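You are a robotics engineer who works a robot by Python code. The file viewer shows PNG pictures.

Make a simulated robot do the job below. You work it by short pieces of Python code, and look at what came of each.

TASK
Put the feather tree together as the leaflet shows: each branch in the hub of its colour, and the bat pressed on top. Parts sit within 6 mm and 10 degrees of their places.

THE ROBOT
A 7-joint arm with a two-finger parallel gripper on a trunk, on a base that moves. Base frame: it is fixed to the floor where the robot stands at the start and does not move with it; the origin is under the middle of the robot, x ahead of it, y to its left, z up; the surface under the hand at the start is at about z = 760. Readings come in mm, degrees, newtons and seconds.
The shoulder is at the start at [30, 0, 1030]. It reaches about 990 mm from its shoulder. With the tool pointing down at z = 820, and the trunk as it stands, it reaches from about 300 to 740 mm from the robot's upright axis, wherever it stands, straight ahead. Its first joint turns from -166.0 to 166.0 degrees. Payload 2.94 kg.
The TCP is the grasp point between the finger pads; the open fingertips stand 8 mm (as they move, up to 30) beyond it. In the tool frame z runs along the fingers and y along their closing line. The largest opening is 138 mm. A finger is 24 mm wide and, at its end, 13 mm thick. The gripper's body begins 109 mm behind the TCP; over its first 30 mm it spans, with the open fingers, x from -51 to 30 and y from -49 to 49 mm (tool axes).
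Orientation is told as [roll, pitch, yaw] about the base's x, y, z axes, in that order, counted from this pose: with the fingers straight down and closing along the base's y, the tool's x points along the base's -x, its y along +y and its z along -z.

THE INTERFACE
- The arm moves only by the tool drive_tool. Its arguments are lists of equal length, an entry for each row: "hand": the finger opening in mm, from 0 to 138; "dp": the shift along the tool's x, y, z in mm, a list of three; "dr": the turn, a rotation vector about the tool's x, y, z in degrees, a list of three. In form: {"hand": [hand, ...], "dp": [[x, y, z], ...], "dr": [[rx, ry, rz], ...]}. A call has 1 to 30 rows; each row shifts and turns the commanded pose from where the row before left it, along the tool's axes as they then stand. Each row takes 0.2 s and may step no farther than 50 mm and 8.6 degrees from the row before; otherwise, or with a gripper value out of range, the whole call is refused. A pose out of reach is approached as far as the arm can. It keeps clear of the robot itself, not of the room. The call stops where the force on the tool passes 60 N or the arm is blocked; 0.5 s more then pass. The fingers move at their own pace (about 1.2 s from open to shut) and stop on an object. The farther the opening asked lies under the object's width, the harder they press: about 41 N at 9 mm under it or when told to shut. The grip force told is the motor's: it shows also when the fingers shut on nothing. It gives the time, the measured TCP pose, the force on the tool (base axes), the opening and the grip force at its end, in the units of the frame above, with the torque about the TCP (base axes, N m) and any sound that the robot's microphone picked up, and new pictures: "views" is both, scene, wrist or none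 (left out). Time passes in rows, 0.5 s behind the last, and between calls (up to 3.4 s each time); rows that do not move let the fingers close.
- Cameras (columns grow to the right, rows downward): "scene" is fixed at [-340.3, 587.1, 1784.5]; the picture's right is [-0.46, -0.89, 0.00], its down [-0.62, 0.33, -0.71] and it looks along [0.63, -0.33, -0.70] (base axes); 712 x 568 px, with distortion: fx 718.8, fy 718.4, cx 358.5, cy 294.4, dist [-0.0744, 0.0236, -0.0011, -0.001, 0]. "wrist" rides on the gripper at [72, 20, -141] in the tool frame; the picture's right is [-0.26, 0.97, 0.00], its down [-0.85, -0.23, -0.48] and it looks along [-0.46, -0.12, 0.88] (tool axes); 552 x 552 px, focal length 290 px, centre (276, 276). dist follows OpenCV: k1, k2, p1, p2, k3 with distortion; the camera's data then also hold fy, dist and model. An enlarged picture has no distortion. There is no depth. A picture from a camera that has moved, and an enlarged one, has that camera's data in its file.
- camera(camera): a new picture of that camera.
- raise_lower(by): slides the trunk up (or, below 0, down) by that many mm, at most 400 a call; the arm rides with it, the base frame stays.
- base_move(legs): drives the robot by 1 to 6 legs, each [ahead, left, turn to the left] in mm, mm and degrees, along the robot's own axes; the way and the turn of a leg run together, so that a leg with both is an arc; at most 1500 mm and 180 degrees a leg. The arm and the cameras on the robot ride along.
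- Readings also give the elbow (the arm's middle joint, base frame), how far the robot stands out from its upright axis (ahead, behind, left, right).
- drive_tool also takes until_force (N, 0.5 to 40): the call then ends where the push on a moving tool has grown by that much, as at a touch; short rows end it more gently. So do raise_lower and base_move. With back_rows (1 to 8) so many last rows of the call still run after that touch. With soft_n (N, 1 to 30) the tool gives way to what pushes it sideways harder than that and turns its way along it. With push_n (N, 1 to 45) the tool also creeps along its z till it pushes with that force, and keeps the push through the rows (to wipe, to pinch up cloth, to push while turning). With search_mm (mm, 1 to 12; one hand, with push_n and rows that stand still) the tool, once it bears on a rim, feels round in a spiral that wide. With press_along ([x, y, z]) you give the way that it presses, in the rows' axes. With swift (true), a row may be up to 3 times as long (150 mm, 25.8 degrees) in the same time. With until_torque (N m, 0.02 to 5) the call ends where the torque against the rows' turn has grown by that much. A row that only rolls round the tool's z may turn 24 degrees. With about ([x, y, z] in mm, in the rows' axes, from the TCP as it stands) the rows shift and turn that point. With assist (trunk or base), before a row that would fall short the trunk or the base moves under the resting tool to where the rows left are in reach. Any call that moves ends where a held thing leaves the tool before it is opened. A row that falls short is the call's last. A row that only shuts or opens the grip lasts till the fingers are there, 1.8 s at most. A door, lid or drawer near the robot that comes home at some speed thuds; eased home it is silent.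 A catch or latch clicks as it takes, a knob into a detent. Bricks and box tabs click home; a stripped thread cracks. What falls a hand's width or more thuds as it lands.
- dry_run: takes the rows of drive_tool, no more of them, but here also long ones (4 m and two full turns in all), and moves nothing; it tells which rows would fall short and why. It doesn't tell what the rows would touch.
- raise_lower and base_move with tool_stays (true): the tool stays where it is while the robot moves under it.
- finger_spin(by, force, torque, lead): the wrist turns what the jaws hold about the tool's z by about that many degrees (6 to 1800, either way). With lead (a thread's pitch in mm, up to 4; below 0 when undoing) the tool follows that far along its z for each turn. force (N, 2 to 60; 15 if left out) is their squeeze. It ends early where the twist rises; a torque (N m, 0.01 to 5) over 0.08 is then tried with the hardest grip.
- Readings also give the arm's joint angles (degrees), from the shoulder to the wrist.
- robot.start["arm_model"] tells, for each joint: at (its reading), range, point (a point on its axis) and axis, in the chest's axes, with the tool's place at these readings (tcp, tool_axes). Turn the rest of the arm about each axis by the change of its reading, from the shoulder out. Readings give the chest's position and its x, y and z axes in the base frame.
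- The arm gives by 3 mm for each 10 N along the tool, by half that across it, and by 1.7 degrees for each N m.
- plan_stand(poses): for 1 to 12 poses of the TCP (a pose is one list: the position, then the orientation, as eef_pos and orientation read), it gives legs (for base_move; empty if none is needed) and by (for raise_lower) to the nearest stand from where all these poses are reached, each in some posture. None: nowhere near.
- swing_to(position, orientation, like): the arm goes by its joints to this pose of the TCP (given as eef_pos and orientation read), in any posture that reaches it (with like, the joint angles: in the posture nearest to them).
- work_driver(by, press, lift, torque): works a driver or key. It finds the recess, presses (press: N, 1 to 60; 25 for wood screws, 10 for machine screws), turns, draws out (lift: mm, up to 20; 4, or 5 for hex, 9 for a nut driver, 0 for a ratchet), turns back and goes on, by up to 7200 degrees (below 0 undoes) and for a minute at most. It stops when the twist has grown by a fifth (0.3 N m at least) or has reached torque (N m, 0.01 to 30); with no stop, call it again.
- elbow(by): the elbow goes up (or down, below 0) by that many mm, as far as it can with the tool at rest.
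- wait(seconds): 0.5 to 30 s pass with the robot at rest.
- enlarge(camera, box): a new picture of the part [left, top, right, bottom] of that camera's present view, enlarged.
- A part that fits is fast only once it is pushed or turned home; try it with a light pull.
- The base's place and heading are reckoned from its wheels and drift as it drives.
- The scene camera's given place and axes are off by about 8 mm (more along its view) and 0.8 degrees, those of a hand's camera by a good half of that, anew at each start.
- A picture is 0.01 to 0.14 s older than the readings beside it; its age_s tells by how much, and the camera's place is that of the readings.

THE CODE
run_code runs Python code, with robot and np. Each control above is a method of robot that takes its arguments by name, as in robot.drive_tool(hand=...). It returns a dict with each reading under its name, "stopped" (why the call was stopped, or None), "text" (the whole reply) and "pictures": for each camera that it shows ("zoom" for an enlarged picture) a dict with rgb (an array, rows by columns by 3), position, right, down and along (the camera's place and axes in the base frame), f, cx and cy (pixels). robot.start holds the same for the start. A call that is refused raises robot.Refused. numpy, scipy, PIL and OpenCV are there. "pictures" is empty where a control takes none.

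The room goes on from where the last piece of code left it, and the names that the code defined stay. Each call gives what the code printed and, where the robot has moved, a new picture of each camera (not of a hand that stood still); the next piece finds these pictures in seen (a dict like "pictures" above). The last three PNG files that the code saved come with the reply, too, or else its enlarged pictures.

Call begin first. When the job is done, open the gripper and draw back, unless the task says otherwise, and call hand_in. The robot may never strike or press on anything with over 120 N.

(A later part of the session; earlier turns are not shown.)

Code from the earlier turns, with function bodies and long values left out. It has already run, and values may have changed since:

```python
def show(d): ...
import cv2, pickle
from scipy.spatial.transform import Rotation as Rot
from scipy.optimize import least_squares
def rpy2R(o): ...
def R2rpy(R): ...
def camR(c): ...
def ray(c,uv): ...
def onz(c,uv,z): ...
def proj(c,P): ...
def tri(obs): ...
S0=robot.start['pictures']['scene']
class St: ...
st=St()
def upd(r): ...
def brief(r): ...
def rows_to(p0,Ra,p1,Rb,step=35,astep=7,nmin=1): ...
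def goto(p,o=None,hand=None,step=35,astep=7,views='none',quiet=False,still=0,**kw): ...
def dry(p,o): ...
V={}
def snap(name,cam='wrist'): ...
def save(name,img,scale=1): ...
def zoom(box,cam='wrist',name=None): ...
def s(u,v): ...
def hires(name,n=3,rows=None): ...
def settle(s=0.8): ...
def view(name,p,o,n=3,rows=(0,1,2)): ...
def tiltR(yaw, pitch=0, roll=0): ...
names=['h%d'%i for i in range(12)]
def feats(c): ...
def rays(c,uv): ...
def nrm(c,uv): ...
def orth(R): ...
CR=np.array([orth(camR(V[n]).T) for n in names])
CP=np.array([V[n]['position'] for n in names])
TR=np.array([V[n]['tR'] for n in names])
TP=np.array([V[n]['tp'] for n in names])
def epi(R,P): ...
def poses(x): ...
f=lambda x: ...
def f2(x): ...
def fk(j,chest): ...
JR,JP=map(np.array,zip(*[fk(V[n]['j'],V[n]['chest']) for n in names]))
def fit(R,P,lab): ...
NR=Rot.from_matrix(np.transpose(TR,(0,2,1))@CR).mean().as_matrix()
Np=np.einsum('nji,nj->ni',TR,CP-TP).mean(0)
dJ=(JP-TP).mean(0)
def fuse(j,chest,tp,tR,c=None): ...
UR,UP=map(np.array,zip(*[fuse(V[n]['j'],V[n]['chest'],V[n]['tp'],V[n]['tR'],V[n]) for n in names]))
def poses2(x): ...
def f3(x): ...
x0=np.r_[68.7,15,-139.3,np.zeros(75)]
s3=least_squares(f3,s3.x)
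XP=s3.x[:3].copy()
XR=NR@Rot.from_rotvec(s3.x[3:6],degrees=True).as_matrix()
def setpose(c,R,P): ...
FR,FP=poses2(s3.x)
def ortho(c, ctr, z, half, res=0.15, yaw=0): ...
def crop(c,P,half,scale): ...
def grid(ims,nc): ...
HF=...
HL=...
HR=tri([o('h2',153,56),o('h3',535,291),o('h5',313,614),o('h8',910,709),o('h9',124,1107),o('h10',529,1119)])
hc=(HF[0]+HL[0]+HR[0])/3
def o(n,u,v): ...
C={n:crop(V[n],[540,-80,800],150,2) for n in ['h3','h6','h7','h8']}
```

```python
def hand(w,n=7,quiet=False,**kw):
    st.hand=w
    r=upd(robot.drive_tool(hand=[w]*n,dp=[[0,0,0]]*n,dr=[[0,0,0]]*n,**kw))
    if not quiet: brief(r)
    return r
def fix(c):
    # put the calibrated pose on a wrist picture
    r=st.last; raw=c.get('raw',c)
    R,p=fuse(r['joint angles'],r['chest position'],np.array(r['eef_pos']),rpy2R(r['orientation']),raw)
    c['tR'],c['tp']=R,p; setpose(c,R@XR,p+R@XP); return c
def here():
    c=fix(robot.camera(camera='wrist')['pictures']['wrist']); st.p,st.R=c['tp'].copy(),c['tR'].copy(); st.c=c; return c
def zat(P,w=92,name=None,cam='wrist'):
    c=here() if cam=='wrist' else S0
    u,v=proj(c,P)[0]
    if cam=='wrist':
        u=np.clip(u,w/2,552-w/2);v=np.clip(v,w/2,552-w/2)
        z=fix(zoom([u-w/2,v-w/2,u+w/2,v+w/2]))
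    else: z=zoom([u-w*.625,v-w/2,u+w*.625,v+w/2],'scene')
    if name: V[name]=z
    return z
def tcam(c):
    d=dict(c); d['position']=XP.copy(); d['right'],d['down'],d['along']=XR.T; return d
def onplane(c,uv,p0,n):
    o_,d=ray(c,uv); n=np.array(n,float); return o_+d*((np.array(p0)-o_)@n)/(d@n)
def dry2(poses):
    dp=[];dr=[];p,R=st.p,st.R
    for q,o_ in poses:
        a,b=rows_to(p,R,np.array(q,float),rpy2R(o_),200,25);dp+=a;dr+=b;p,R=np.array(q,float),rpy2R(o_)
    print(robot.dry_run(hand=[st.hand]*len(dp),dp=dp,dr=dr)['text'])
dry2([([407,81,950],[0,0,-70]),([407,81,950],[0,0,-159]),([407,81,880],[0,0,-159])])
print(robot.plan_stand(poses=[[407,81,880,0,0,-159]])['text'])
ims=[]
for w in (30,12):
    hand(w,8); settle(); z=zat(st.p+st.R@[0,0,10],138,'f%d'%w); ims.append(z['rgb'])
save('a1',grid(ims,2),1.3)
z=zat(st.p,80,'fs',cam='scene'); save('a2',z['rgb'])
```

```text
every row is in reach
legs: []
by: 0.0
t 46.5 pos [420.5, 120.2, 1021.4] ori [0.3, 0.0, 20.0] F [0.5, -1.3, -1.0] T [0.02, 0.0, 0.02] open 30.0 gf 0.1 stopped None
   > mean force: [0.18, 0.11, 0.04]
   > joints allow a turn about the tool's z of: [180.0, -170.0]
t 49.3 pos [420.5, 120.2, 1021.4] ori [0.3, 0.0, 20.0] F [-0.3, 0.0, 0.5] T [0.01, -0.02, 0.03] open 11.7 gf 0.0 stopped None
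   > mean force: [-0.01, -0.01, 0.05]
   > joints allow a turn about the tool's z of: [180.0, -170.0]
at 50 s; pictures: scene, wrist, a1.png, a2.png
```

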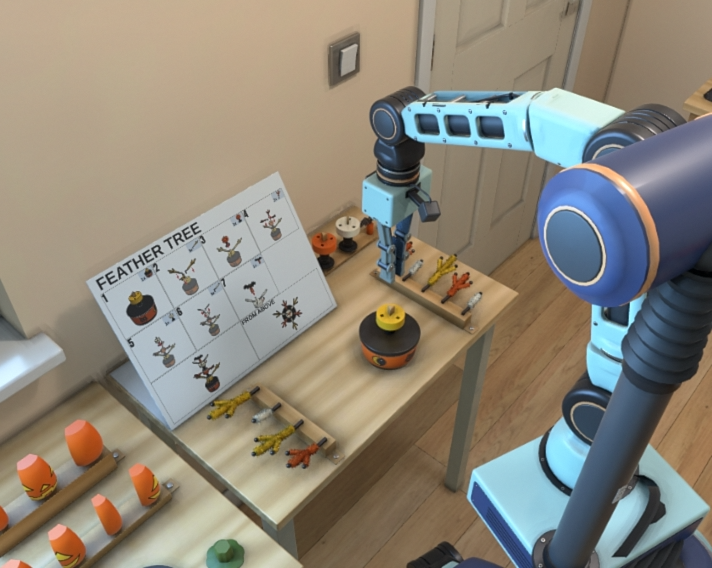

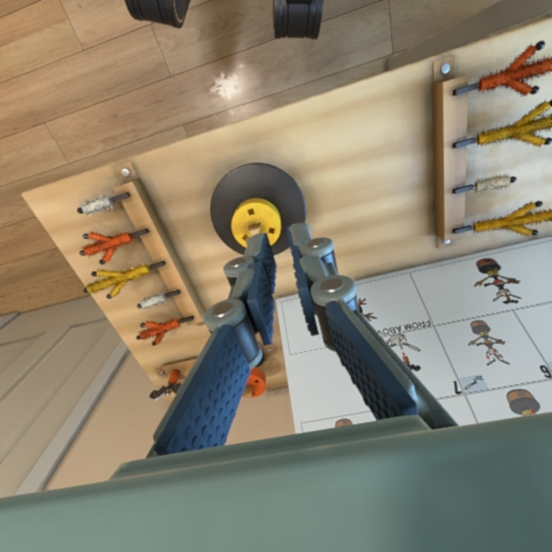

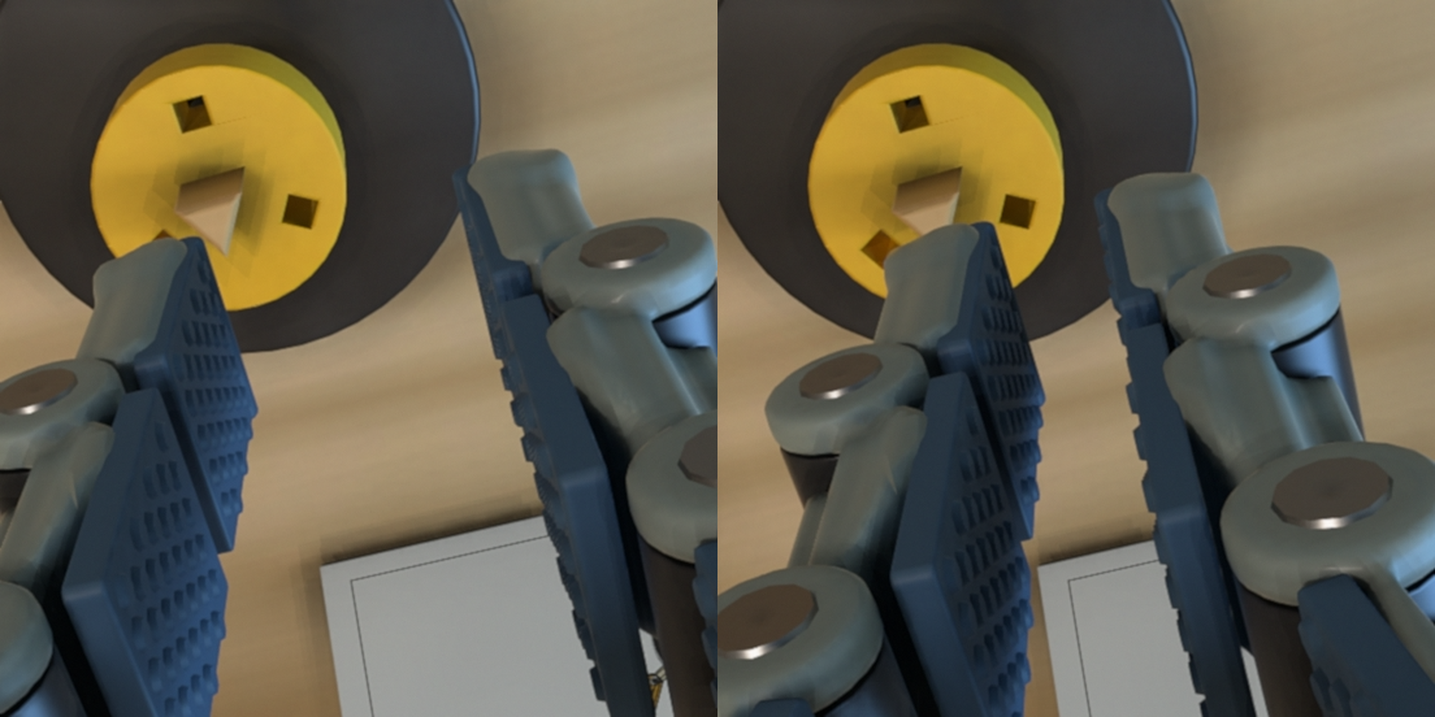

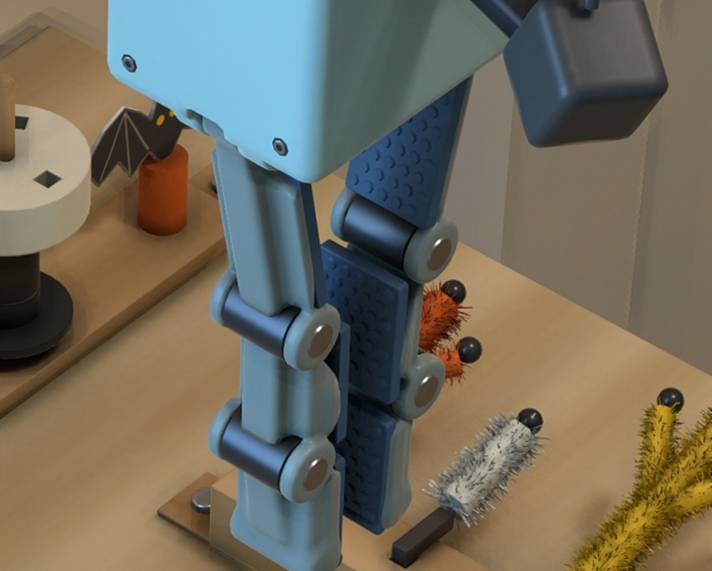

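```python
for w,off,pts,ptsR in [(12,717.6,[(993,226),(1044,410),(972,345),(1032,538)],[(1095,196),(1118,300)]),(30,0,[(203,240),(258,408),(163,365),(232,550)],[(453,175),(490,275)])]:
    c=tcam(V['f%d'%w])
    for u,v in pts: print(w,onplane(c,((u-off)/1.3,v/1.3),[0,-w/2,0],[0,1,0]),onplane(c,((u-off)/1.3,v/1.3),[12 if v in(226,345,240,365) else -12,0,0],[1,0,0]))
    for u,v in ptsR: print(w,'R',onplane(c,((u-off)/1.3,v/1.3),[12,0,0],[1,0,0]))
# table frame
TH=21.0
def uvz(P,th=TH):
    P=np.array(P,float);cs,sn=np.cos(np.radians(th)),np.sin(np.radians(th)); return np.array([cs*P[0]+sn*P[1],-sn*P[0]+cs*P[1],P[2]])
def xyz(u,v,z,th=TH): return uvz([u,v,z],-th)
for P in [[267.61,362.46,804.88],[303.31,375.85,805.15],[279.62,384.29,806.53],[302.56,323.99,788.12],[312.74,398.3,809.2],[348.33,411.8,808.85],[354.13,343.59,788.34],[505.47,-121.74,805.9],[541.04,-108.17,805.58],[529.07,-130.2,807.58],[497.71,-49.05,789.84],[558.47,-120.21,809.65],[593.84,-106.57,809.95],[584.13,-134.75,813.27],[544.27,-31.29,790.18],hc]: print(uvz(P))
def ortho_g(c,u,v,z,half,res,step=10,th=TH):
    im=ortho(c,xyz(u,v,z,th),z,half,res,th).copy()
    for a in np.arange(np.ceil((u-half)/step)*step,u+half,step):
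        x=int(round((a-u+half)/res)); cv2.line(im,(x,0),(x,8),(255,255,255),1); cv2.putText(im,'%d'%a,(x-12,20),0,.35,(255,255,255))
    for a in np.arange(np.ceil((v-half)/step)*step,v+half,step):
        y=int(round((v+half-a)/res)); cv2.line(im,(0,y),(8,y),(255,255,255),1); cv2.putText(im,'%d'%a,(10,y+3),0,.35,(255,255,255))
    return im
save('a1',ortho_g(V['h0'],490,220,790,130,0.25))
save('a2',ortho_g(V['h7'],495,-250,790,130,0.25))
```

```text
12 [11.92 -6.   25.12] [12.   -5.97 24.89]
12 [-10.77  -6.    21.62] [-12.    -6.32  24.11]
12 [ 14.94  -6.   -13.92] [12.   -7.14 -7.09]
12 [ -5.99  -6.   -14.66] [-12.    -7.68  -4.66]
12 R [12.    6.11 26.22]
12 R [12.    7.38 -4.93]
30 [ 11.54 -15.    27.76] [ 12.   -14.76  26.41]
30 [-11.54 -15.    28.17] [-12.   -15.17  29.14]
30 [ 14.56 -15.   -12.48] [ 12.   -16.41  -6.51]
30 [ -7.49 -15.   -10.88] [-12.   -16.77  -3.3 ]
30 R [12.   15.01 26.79]
30 R [12.   16.24 -4.23]
[379.73 242.48 804.88]
[417.86 242.19 805.15]
[398.76 258.56 806.53]
[398.57 194.04 788.12]
[434.71 259.77 809.2 ]
[472.77 259.62 808.85]
[453.74 193.86 788.34]
[ 428.27 -294.8   805.9 ]
[ 466.34 -294.88  805.58]
[ 447.27 -311.15  807.58]
[ 447.07 -224.16  789.84]
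[ 478.3  -312.36  809.65]
[ 516.21 -312.3   809.95]
[ 497.04 -335.13  813.27]
[ 496.91 -224.26  790.18]
[459.49 -70.27 865.07]
at 50 s; pictures: a1.png, a2.png
```

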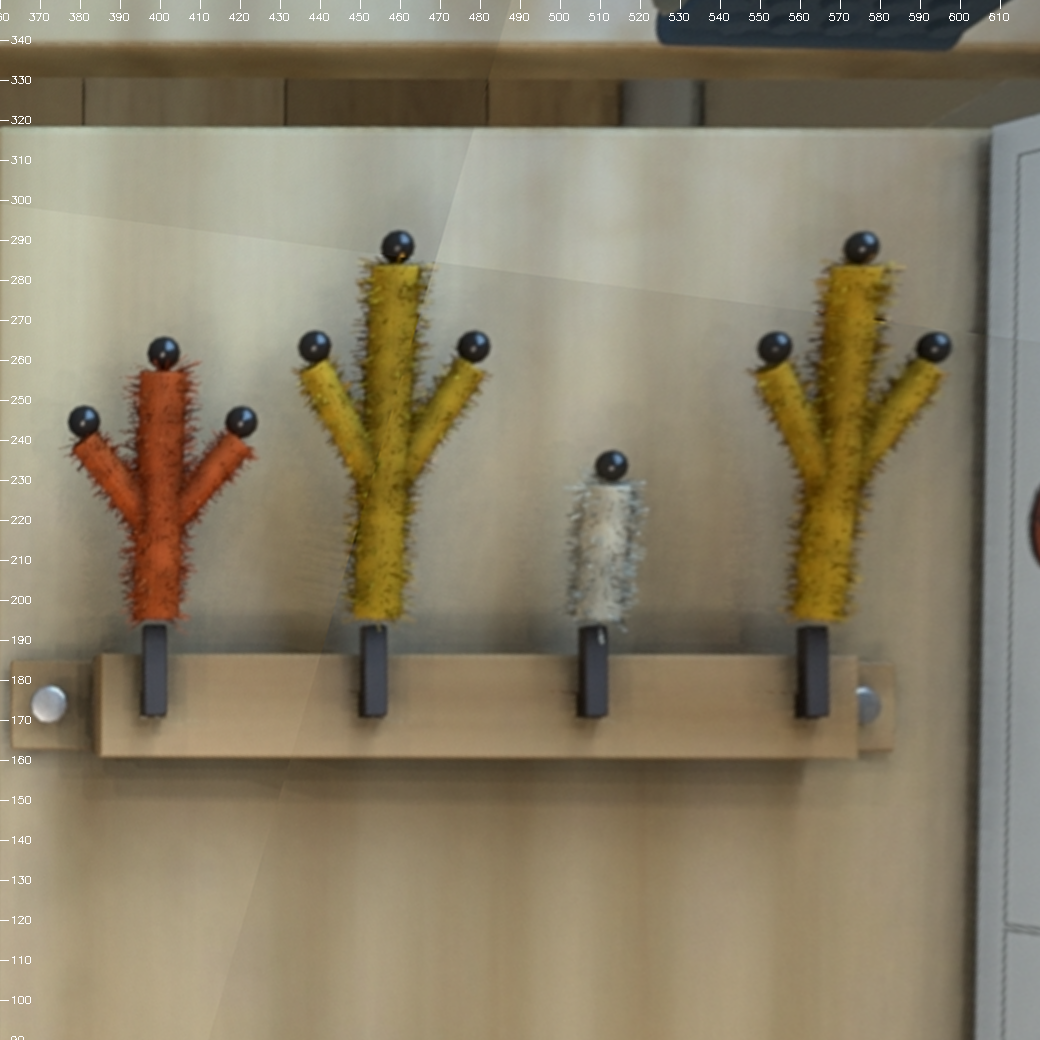

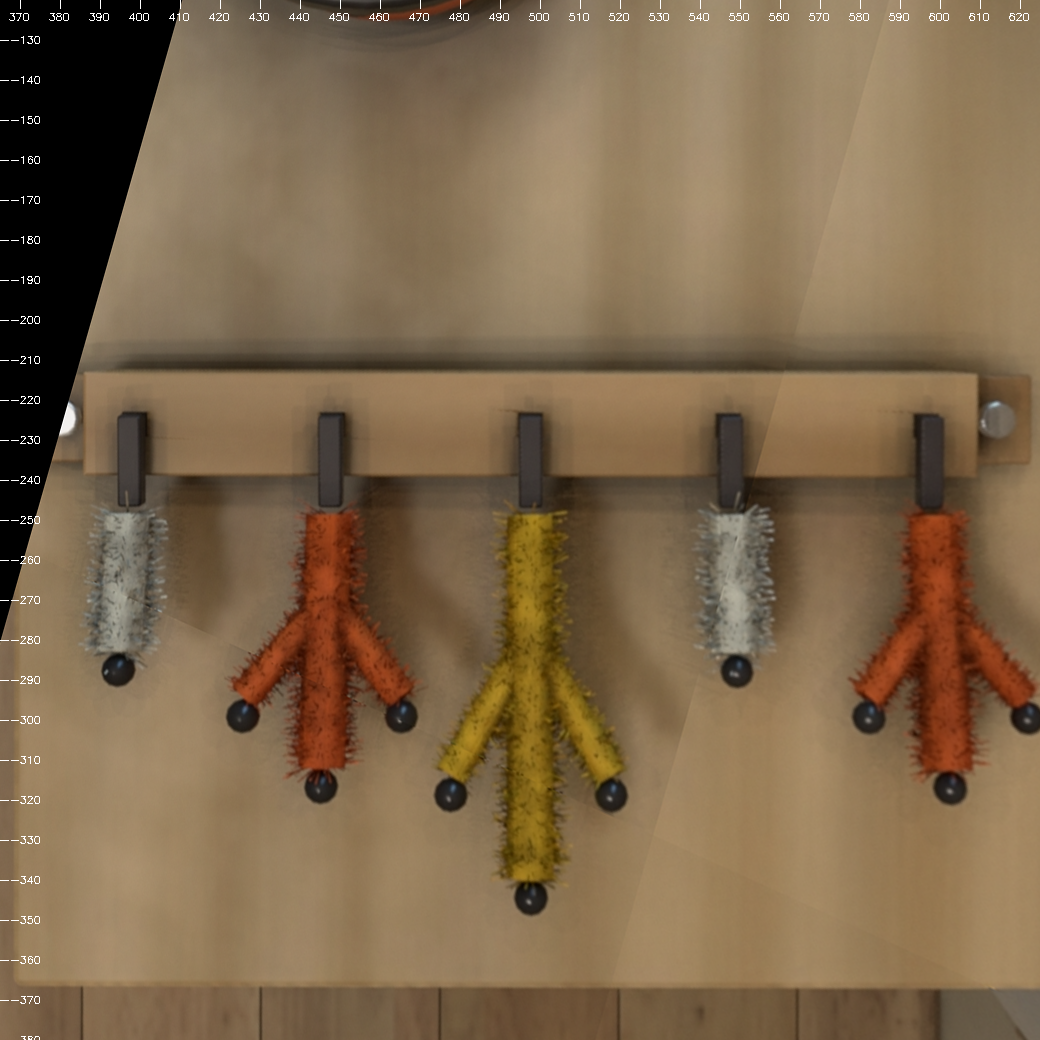

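```python
def Ry(yaw): return rpy2R([0,0,yaw])
def dirv(a): return np.array([np.cos(np.radians(a)),np.sin(np.radians(a)),0.])
def perr(p,R): return np.array(p)-st.p, Rot.from_matrix(R@st.R.T).as_rotvec(degrees=True)
def pgoto(p,R,tol=0.35,atol=0.12,it=3,step=30,**kw):
    p=np.array(p,float)
    for i in range(it):
        r=goto(p,R,quiet=True,step=step,**kw)
        if r['stopped']: raise Exception('stopped '+str(r['stopped']))
        settle(0.8); here(); e,a=perr(p,R)
        if np.linalg.norm(e)<tol and np.abs(a).max()<atol: break
    print('pgoto it',i,'err',e,a,'F',st.last['contact_force'],'j',st.last['joint angles'])
def mark(c,Ps,col=(0,255,0),line=False,im=None):
    im=c['rgb'].copy() if im is None else im
    uv=proj(c,Ps)-.5
    if line: cv2.polylines(im,[np.round(uv*16).astype(np.int32)],True,col,1,cv2.LINE_AA,4)
    else:
        for u,v in uv: cv2.circle(im,(int(u*16),int(v*16)),32,col,-1,cv2.LINE_AA,4)
    return im
def rect(P,az,x0,x1,hw,z):
    d=dirv(az);n=dirv(az+90);P=np.array([P[0],P[1],z]); return np.array([P+d*x0+n*hw,P+d*x1+n*hw,P+d*x1-n*hw,P+d*x0-n*hw])
hand(34,4,quiet=True); here()
peg=xyz(497.0,-226.3,784); az=-69.1; GO=33
pgoto([*(peg+dirv(az)*GO)[:2],960],Ry(az))
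pgoto([*(peg+dirv(az)*GO)[:2],850],Ry(az))
z=zat(peg+dirv(az)*25,92,'p1')
save('a1',mark(z,rect(peg,az,-3,20,3,790),line=True),1.6)
z=zat(peg+dirv(az)*25+[0,0,20],80,cam='scene'); save('a2',z['rgb'])
```

```text
pgoto it 2 err [ 0.31 -0.6  -0.34] [ 0.06 -0.05 -0.13] F [-0.6, -0.9, 0.1] j [-11.9, 29.2, -26.6, 85.5, 13.5, 68.5, 52.2]
pgoto it 2 err [ 0.21 -0.31  0.1 ] [ 0.07  0.01 -0.21] F [0.3, 0.6, -0.2] j [-10.2, 36.5, -23.7, 93.1, 17.1, 54.0, 49.4]
at 62 s; pictures: scene, wrist, a1.png, a2.png
```

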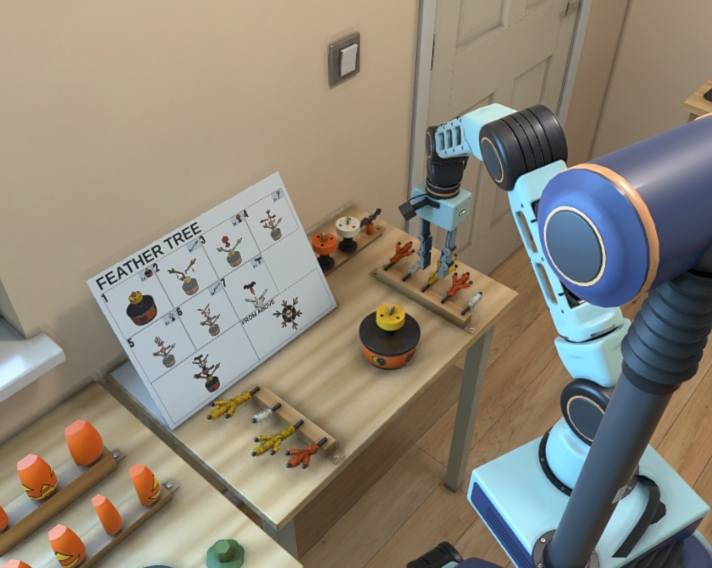

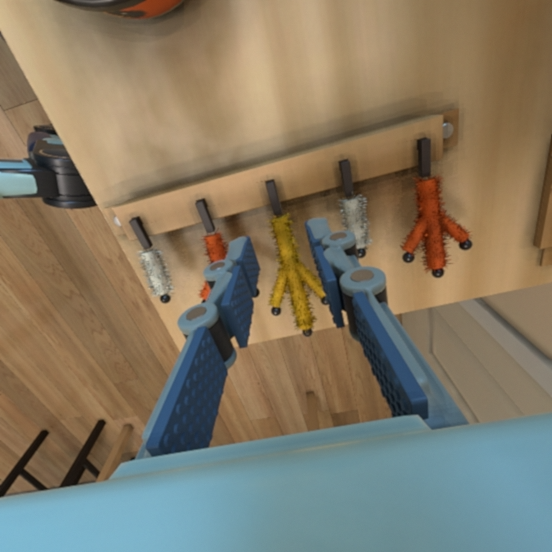

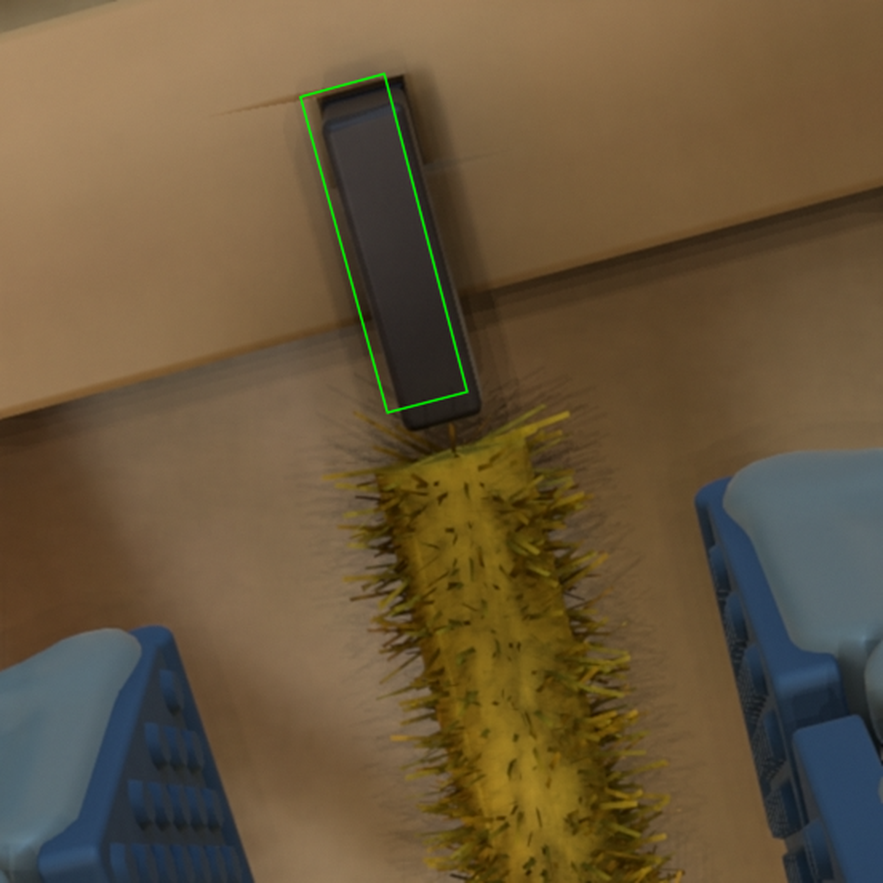

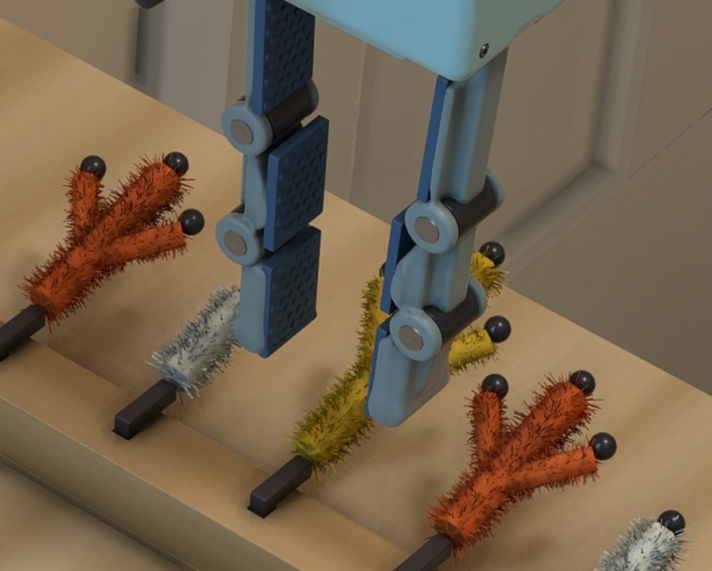

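```python
def loc_ortho(c,P,az,z,xr,yr,res=0.05,ticks=True,step=2):
    # x along az (to the right), y to the left of az (up)
    xs=np.arange(xr[0],xr[1],res)+res/2; ys=np.arange(yr[1],yr[0],-res)-res/2
    X,Y=np.meshgrid(xs,ys); Q=np.array([P[0],P[1],z])+X.reshape(-1,1)*dirv(az)+Y.reshape(-1,1)*dirv(az+90)
    uv=(proj(c,Q)-.5).astype(np.float32).reshape(*X.shape,2)
    im=cv2.remap(c['rgb'],uv[...,0],uv[...,1],cv2.INTER_CUBIC)
    if ticks:
        for a in np.arange(np.ceil(xr[0]/step)*step,xr[1],step):
            x=int(round((a-xr[0])/res)); cv2.line(im,(x,0),(x,8),(255,255,255),1); cv2.putText(im,'%g'%a,(x-6,20),0,.35,(255,255,255))
        for a in np.arange(np.ceil(yr[0]/step)*step,yr[1],step):
            y=int(round((yr[1]-a)/res)); cv2.line(im,(0,y),(8,y),(255,255,255),1); cv2.putText(im,'%g'%a,(10,y+3),0,.35,(255,255,255))
    return im,xs,ys
def gam(im,g=0.6): return (255*(im/255.)**g).astype(np.uint8)
def stem_edges(c,P,az,z):
    im,xs,ys=loc_ortho(c,P,az,z,(-8,28),(-8,8),ticks=False)
    f=im[...,0].astype(float)-im[...,2]*0.9
    out=[]
    for x0,x1 in [(4,10),(15,19)]:
        pr=f[:,(xs>x0)&(xs<x1)].mean(1); g=np.gradient(cv2.GaussianBlur(pr[:,None],(1,9),2).ravel())
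        a=np.argmin(np.where((ys>0)&(ys<6),g,0));b=np.argmax(np.where((ys<0)&(ys>-6),g,0)); out.append((ys[a],ys[b]))
    pr=f[(np.abs(ys-np.mean(out))<1.5)].mean(0); g=np.gradient(cv2.GaussianBlur(pr[None],(9,1),2).ravel())
    return np.array(out),xs[np.argmin(np.where(xs<2,g,0))],xs[np.argmax(np.where((xs>17)&(xs<23.5),g,0))]
print(stem_edges(V['p1'],peg,az,790))
save('a1',gam(loc_ortho(V['p1'],peg,az,790,(-8,40),(-12,12))[0]))
z=zat([584,-125,810],92,'p2'); 
save('a2',mark(z,[[558.47,-120.21,809.65],[593.84,-106.57,809.95],[584.13,-134.75,813.27]]),1.4)
r=st.last; Rj,pj=fk(r['joint angles'],r['chest position']); raw=st.c['raw']; Rc=orth(camR(raw).T)@NR.T
print(pj-dJ,r['eef_pos'],raw['position']-Rc@Np,r['chest position'],r['chest axes'])
```

```text
(array([[ 3.78, -2.17],
       [ 3.83, -2.12]]), np.float64(-2.5750000000000193), np.float64(21.874999999999893))
[556.91 -63.5  850.11] [556.3, -63.7, 849.2] [556.38 -64.17 850.17] [0.3, 0.1, 1029.2] [[1.0, 0.0, 0.0], [0.0, 1.0, 0.0], [0.0, 0.0, 1.0]]
at 62 s; pictures: a1.png, a2.png
```

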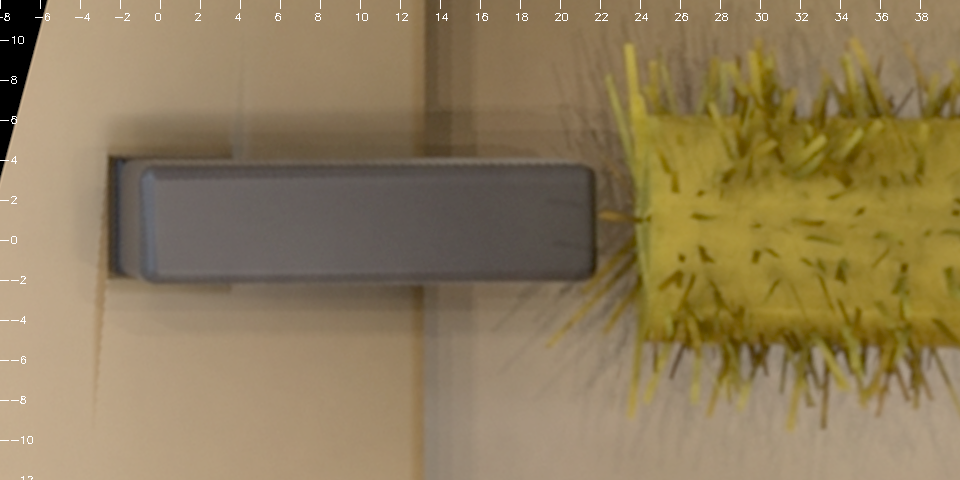

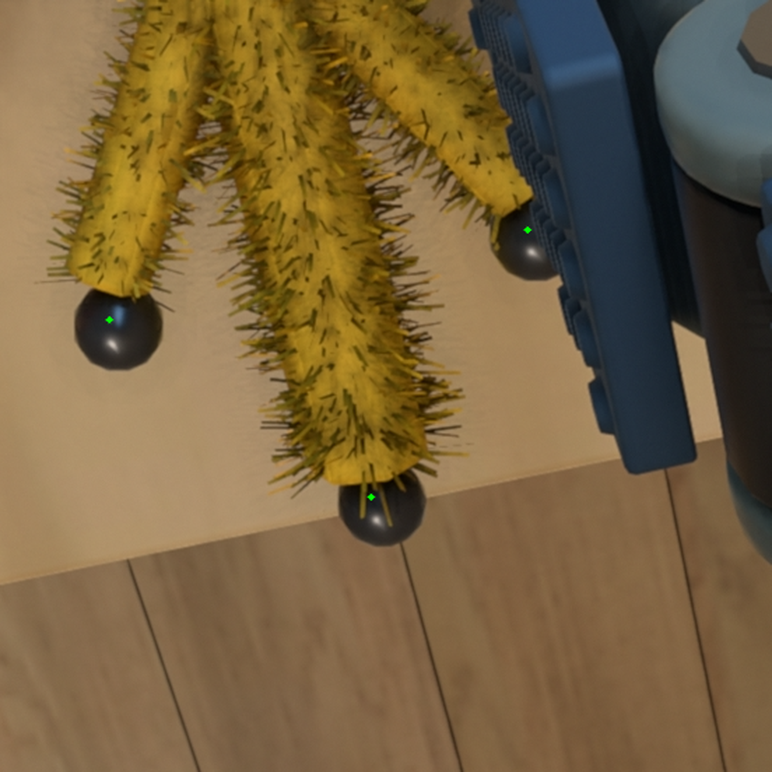

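```python
def rel(d,R=None,step=30,**kw):
    # relative move in base axes, optional new orientation
    return goto(st.p+np.array(d,float),R,step=step,quiet=True,**kw)
peg=peg+dirv(az+90)*0.7+dirv(az)*1.5
tg=np.array([*(peg+dirv(az)*GO)[:2],806])
r=goto(tg,Ry(az),step=10,until_force=6); settle(); 
z=zat(peg+dirv(az)*15,92,'p3'); print(perr(tg,Ry(az)))
print(stem_edges(z,peg,az,790))
save('a1',gam(loc_ortho(z,peg,az,790,(-8,40),(-18,18))[0]))
z=zat(peg+dirv(az)*25+[0,0,10],80,cam='scene'); save('a2',z['rgb'])
```

```text
t 64.5 pos [556.9, -65.2, 805.5] ori [-0.1, 0.0, -69.4] F [0.8, 0.5, 0.2] T [0.01, 0.0, -0.02] open 34.1 gf 0.4 stopped None
   > joints allow a turn about the tool's z of: [150.0, -280.0]
(array([0.17, 0.32, 0.7 ]), array([ 0.03, -0.04,  0.33]))
(array([[ 2.83, -3.12],
       [ 2.88, -3.12]]), np.float64(-5.02500000000001), np.float64(21.724999999999895))
at 65 s; pictures: scene, wrist, a1.png, a2.png
```

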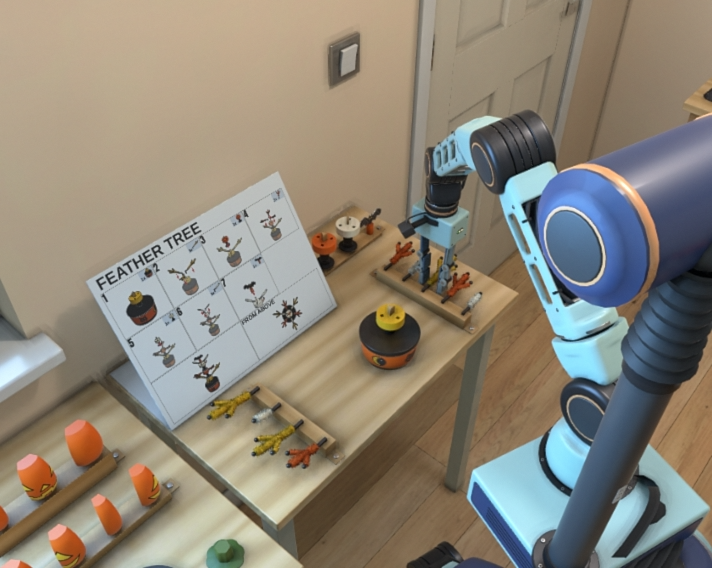

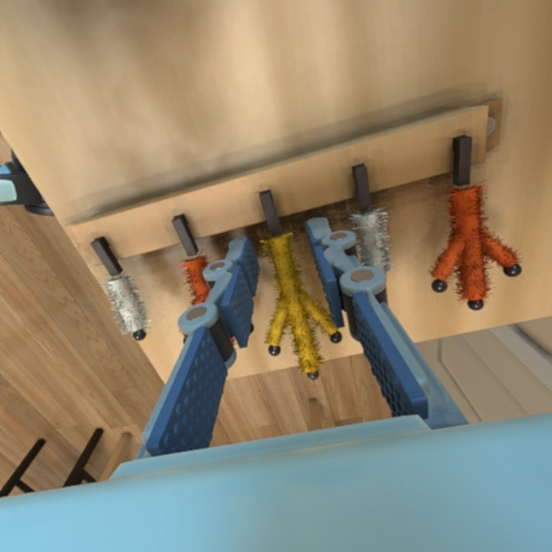

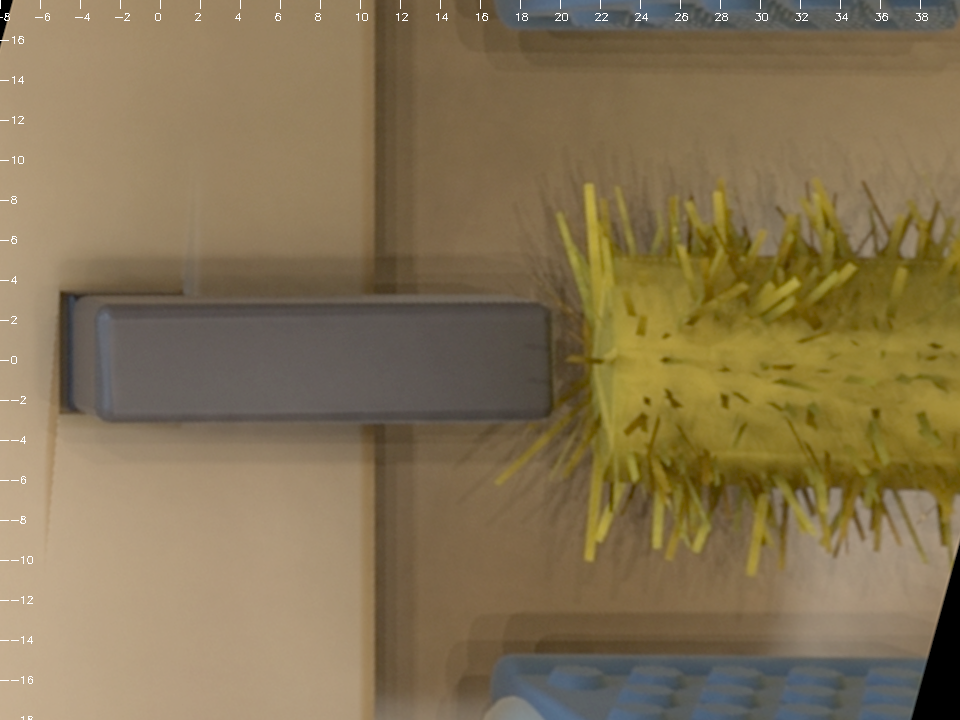

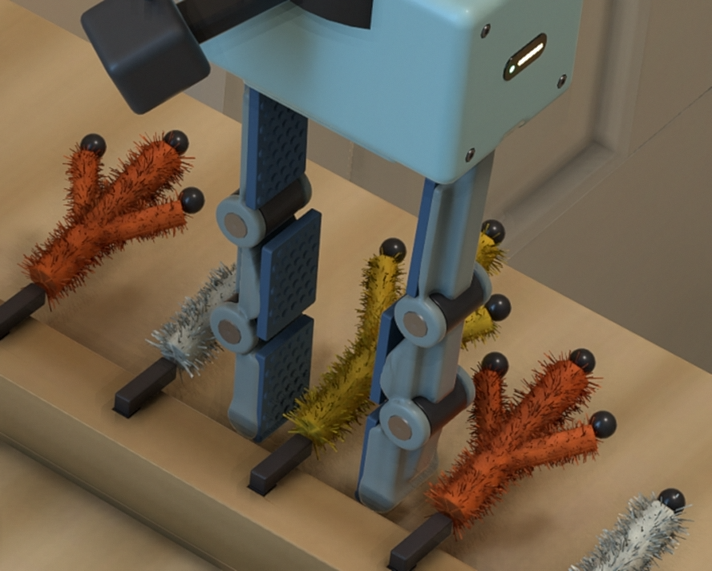

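```python
def nudge(d=(0,0,0),a=(0,0,0),about=None,n=1,still=2,quiet=True,**kw):
    # relative shift d and turn a, base axes
    dp=(st.R.T@np.array(d,float)/n).tolist(); dr=(st.R.T@np.array(a,float)/n).tolist()
    if about is not None: kw['about']=list(map(float,about))
    r=upd(robot.drive_tool(hand=[st.hand]*(n+still),dp=[dp]*n+[[0,0,0]]*still,dr=[dr]*n+[[0,0,0]]*still,**kw))
    if not quiet or r['stopped']: brief(r)
    return r
nudge(a=(0,0,0.25))
hand(18,4); hand(5,6); r=settle(); brief(r)
z=zat(peg+dirv(az)*15,92,'p4'); print(st.p,R2rpy(st.R))
print(stem_edges(z,peg,az,790))
save('a1',gam(loc_ortho(z,peg,az,790,(-8,40),(-18,18))[0]))
z=zat(peg+dirv(az)*25+[0,0,10],80,cam='scene'); save('a2',z['rgb'])
```

```text
t 67.1 pos [557.7, -66.0, 806.9] ori [-0.1, 0.0, -69.4] F [0.1, 0.0, 0.0] T [0.0, 0.0, 0.01] open 18.1 gf 0.1 stopped None
   > mean force: [0.12, 0.08, 0.07]
   > joints allow a turn about the tool's z of: [150.0, -280.0]
t 69.4 pos [557.7, -66.0, 806.4] ori [-0.1, -0.1, -69.4] F [-0.1, -0.3, 0.1] T [0.02, 0.0, -0.01] open 7.0 gf 3.7 stopped None
   > mean force: [0.13, 0.08, -0.1]
   > joints allow a turn about the tool's z of: [150.0, -280.0]
t 70.2 pos [557.7, -66.0, 806.5] ori [-0.1, -0.1, -69.4] F [0.0, 0.6, -0.5] T [0.02, 0.01, 0.03] open 8.0 gf 8.6 stopped None
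   > mean force: [-0.14, -0.03, 0.07]
[557.88 -65.89 806.37] [ -0.06  -0.07 -69.4 ]
(array([[ 1.23, -2.32],
       [ 1.28, -2.32]]), np.float64(-4.575000000000012), np.float64(22.274999999999892))
at 70 s; pictures: scene, wrist, a1.png, a2.png
```

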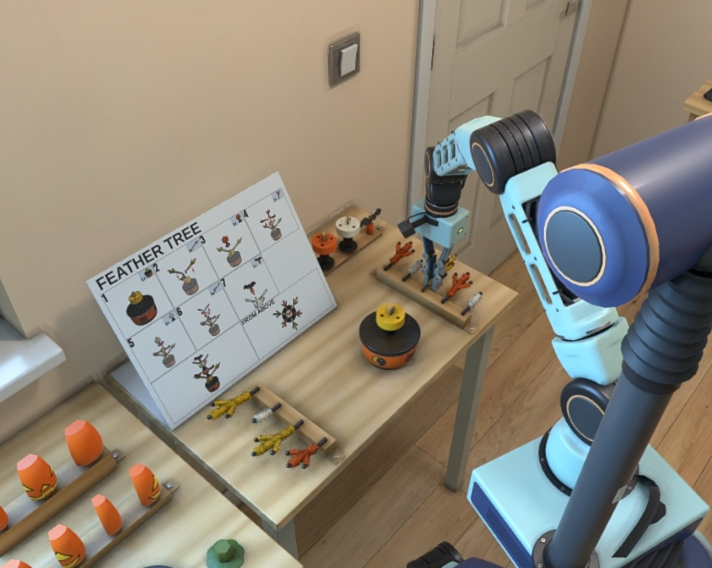

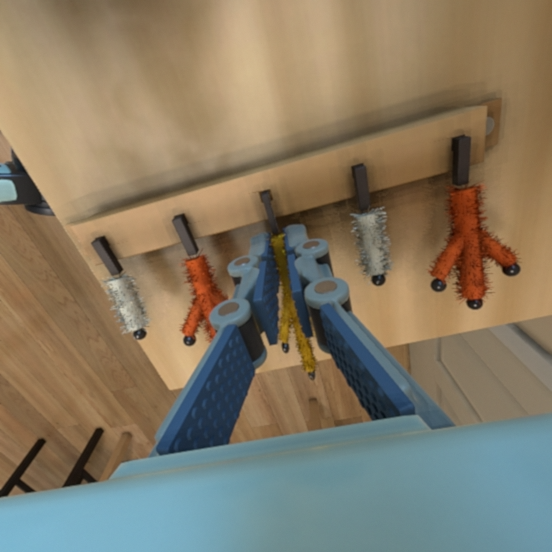

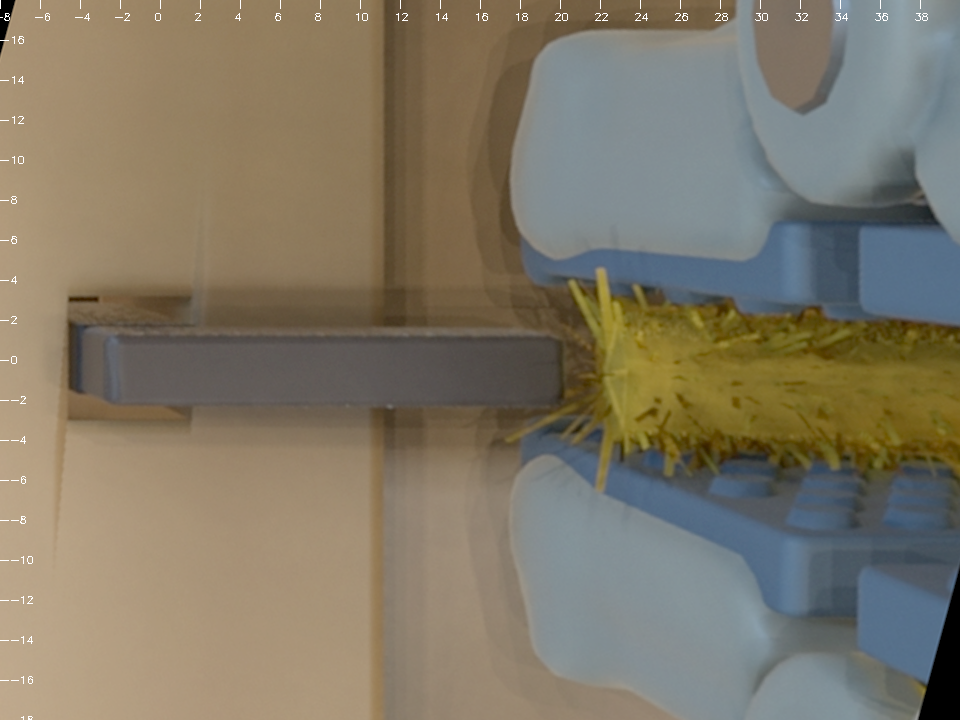

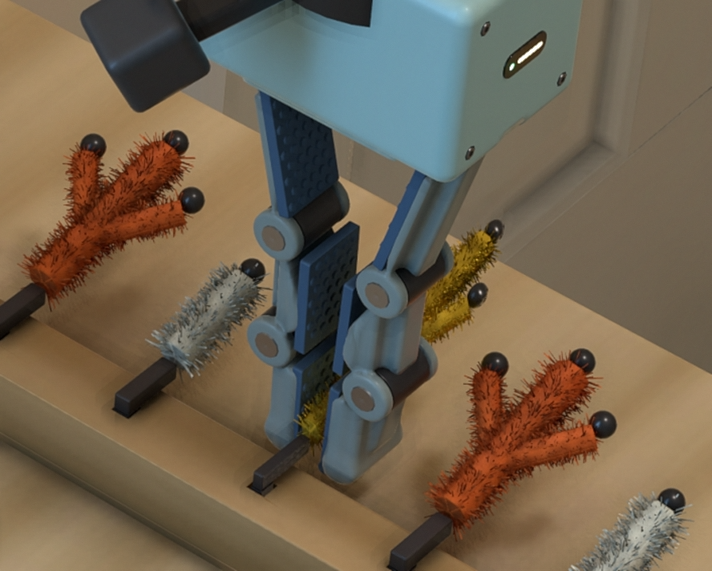

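```python
r=settle(); brief(r)
r=nudge((0,0,10),n=5,quiet=False,until_force=8)
r=nudge((0,0,20),n=5,quiet=False,until_force=8)
settle()
z=zat(st.p+st.R@[30,0,30],92,'p5'); save('a1',gam(z['rgb']),1.6)
z=zat(peg+dirv(az)*25+[0,0,25],80,cam='scene'); save('a2',z['rgb'],1.3)
```

```text
t 71.0 pos [557.7, -66.0, 806.5] ori [-0.1, -0.1, -69.4] F [0.9, 1.3, -0.2] T [0.04, 0.04, -0.03] open 8.0 gf 8.5 stopped None
   > mean force: [0.01, -0.08, 0.31]
t 72.6 pos [557.8, -64.5, 816.2] ori [-0.1, -0.1, -69.4] F [-0.3, -0.3, -0.1] T [0.0, 0.02, 0.03] open 8.0 gf 8.9 stopped None
   > mean force: [-0.16, 0.14, 0.01]
   > joints allow a turn about the tool's z of: [150.0, -280.0]
t 74.2 pos [558.6, -65.5, 835.8] ori [-0.2, -0.1, -69.4] F [0.0, 0.0, 0.7] T [-0.03, 0.0, 0.02] open 8.0 gf 8.3 stopped None
   > mean force: [-0.39, 0.09, -0.48]
   > joints allow a turn about the tool's z of: [150.0, -280.0]
at 75 s; pictures: scene, wrist, a1.png, a2.png
```

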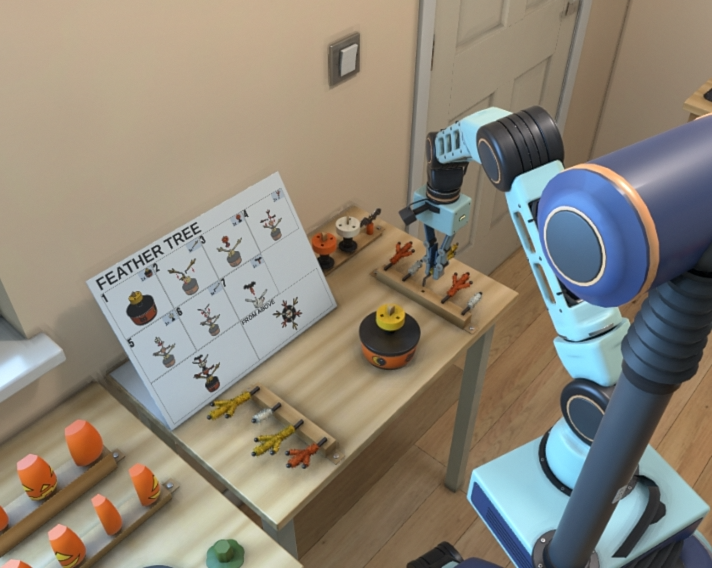

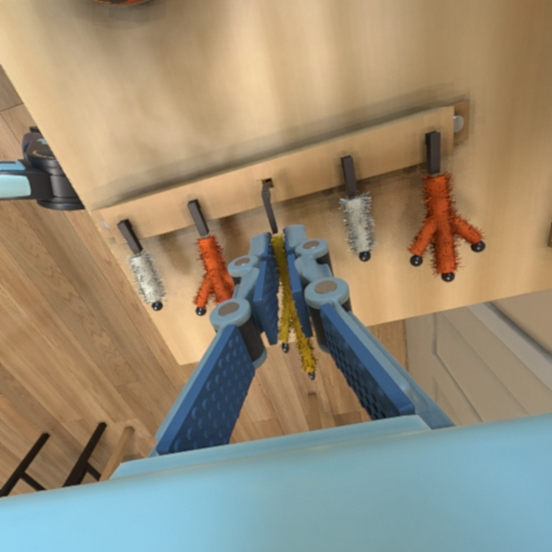

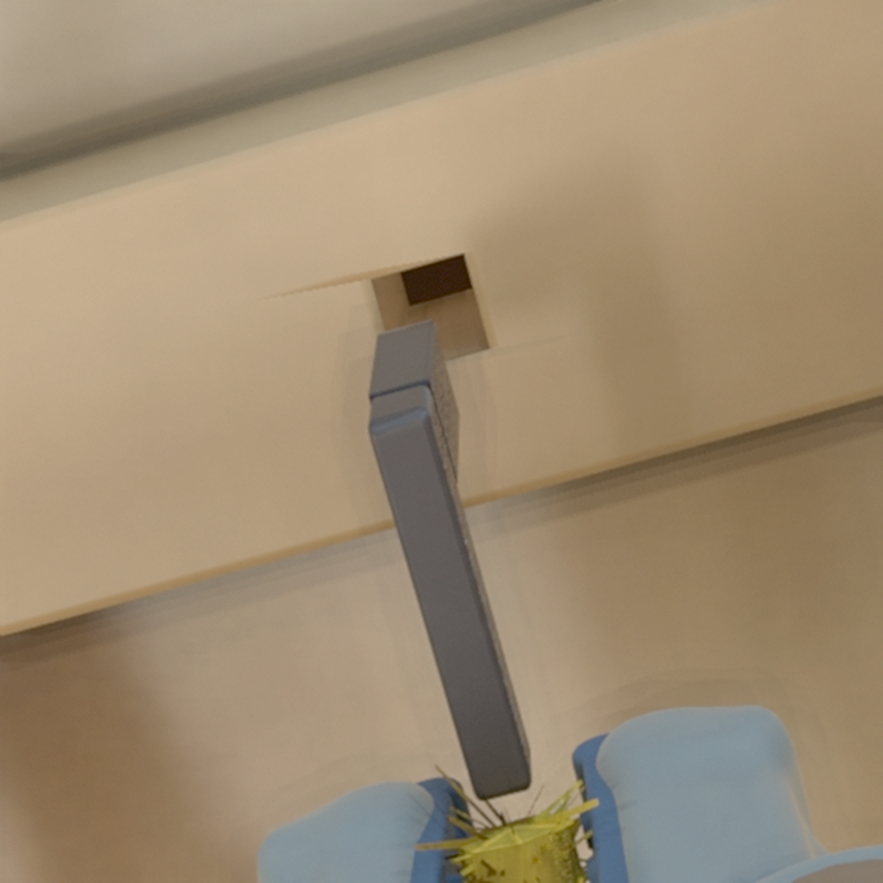

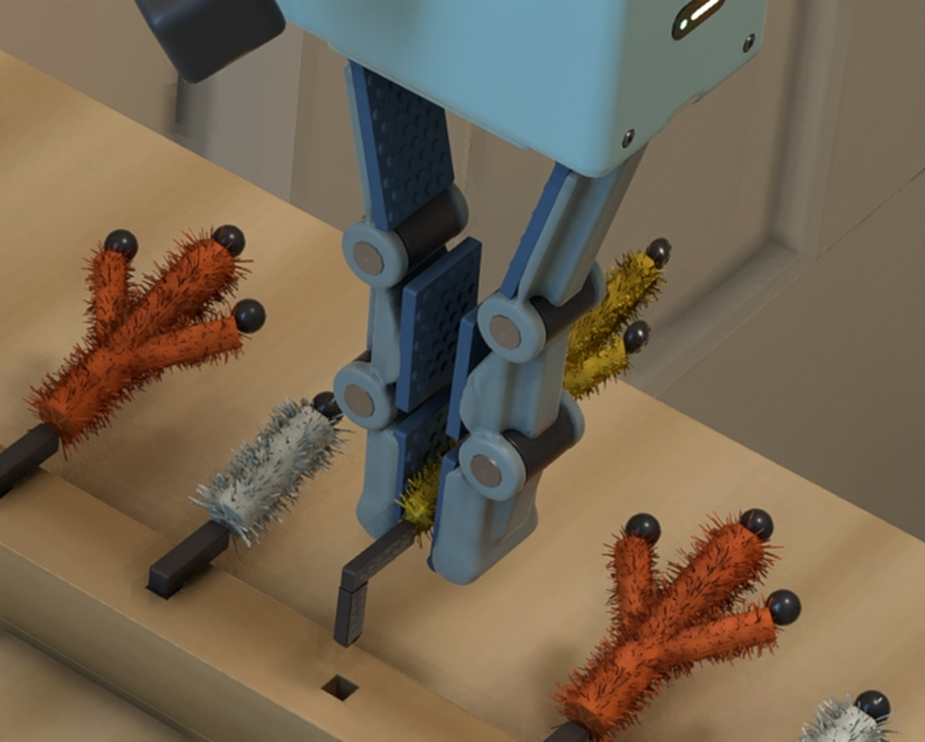

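```python
def tool_ortho(c,z,xr=(20,44),yr=(-8,8),res=0.025):
    # plane at tool z; picture right = tool -x (along the branch), up = tool +y
    xs=np.arange(xr[1],xr[0],-res)-res/2; ys=np.arange(yr[1],yr[0],-res)-res/2
    X,Y=np.meshgrid(xs,ys); Q=np.c_[X.ravel(),Y.ravel(),np.full(X.size,z)]
    uv=(proj(tcam(c),Q)-.5).astype(np.float32).reshape(*X.shape,2)
    im=gam(cv2.remap(c['rgb'],uv[...,0],uv[...,1],cv2.INTER_CUBIC))
    for a in np.arange(xr[0],xr[1]):
        x=int(round((xr[1]-a)/res)); cv2.line(im,(x,0),(x,8),(255,255,255),1); cv2.putText(im,'%g'%a,(x-6,20),0,.35,(255,255,255))
    for a in np.arange(yr[0],yr[1]):
        y=int(round((yr[1]-a)/res)); cv2.line(im,(0,y),(8,y),(255,255,255),1); cv2.putText(im,'%g'%a,(10,y+3),0,.35,(255,255,255))
    return im
c=tcam(V['p5'])
for n,uv,zz in [('tipL',(378,335),38.4),('tipR',(433,321),38.4),('jL',(371,399),22.4),('jR',(428,384),22.4)]:
    print(n,onplane(c,np.array(uv)/1.6,[0,0,zz],[0,0,1]))
for uv in [(371,279),(465,254),(490,348)]: print('hole',onplane(c,np.array(uv)/1.6,[0,0,V['p5']['tp'][2]-784],[0,0,1]))
save('a1',tool_ortho(V['p4'],22.4,yr=(-6,6)))
save('a2',tool_ortho(V['p5'],38.4,yr=(-6,6)))
save('a3',tool_ortho(V['p3'],V['p3']['tp'][2]-784,yr=(-6,6)))
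```

```text
tipL [36.77 -2.17 38.4 ]
tipR [36.69  1.36 38.4 ]
jL [36.34 -2.01 22.4 ]
jR [36.3   1.36 22.4 ]
hole [37.76 -2.99 52.86]
hole [37.68  3.47 52.86]
hole [31.39  3.48 52.86]
at 75 s; pictures: a1.png, a2.png, a3.png
```

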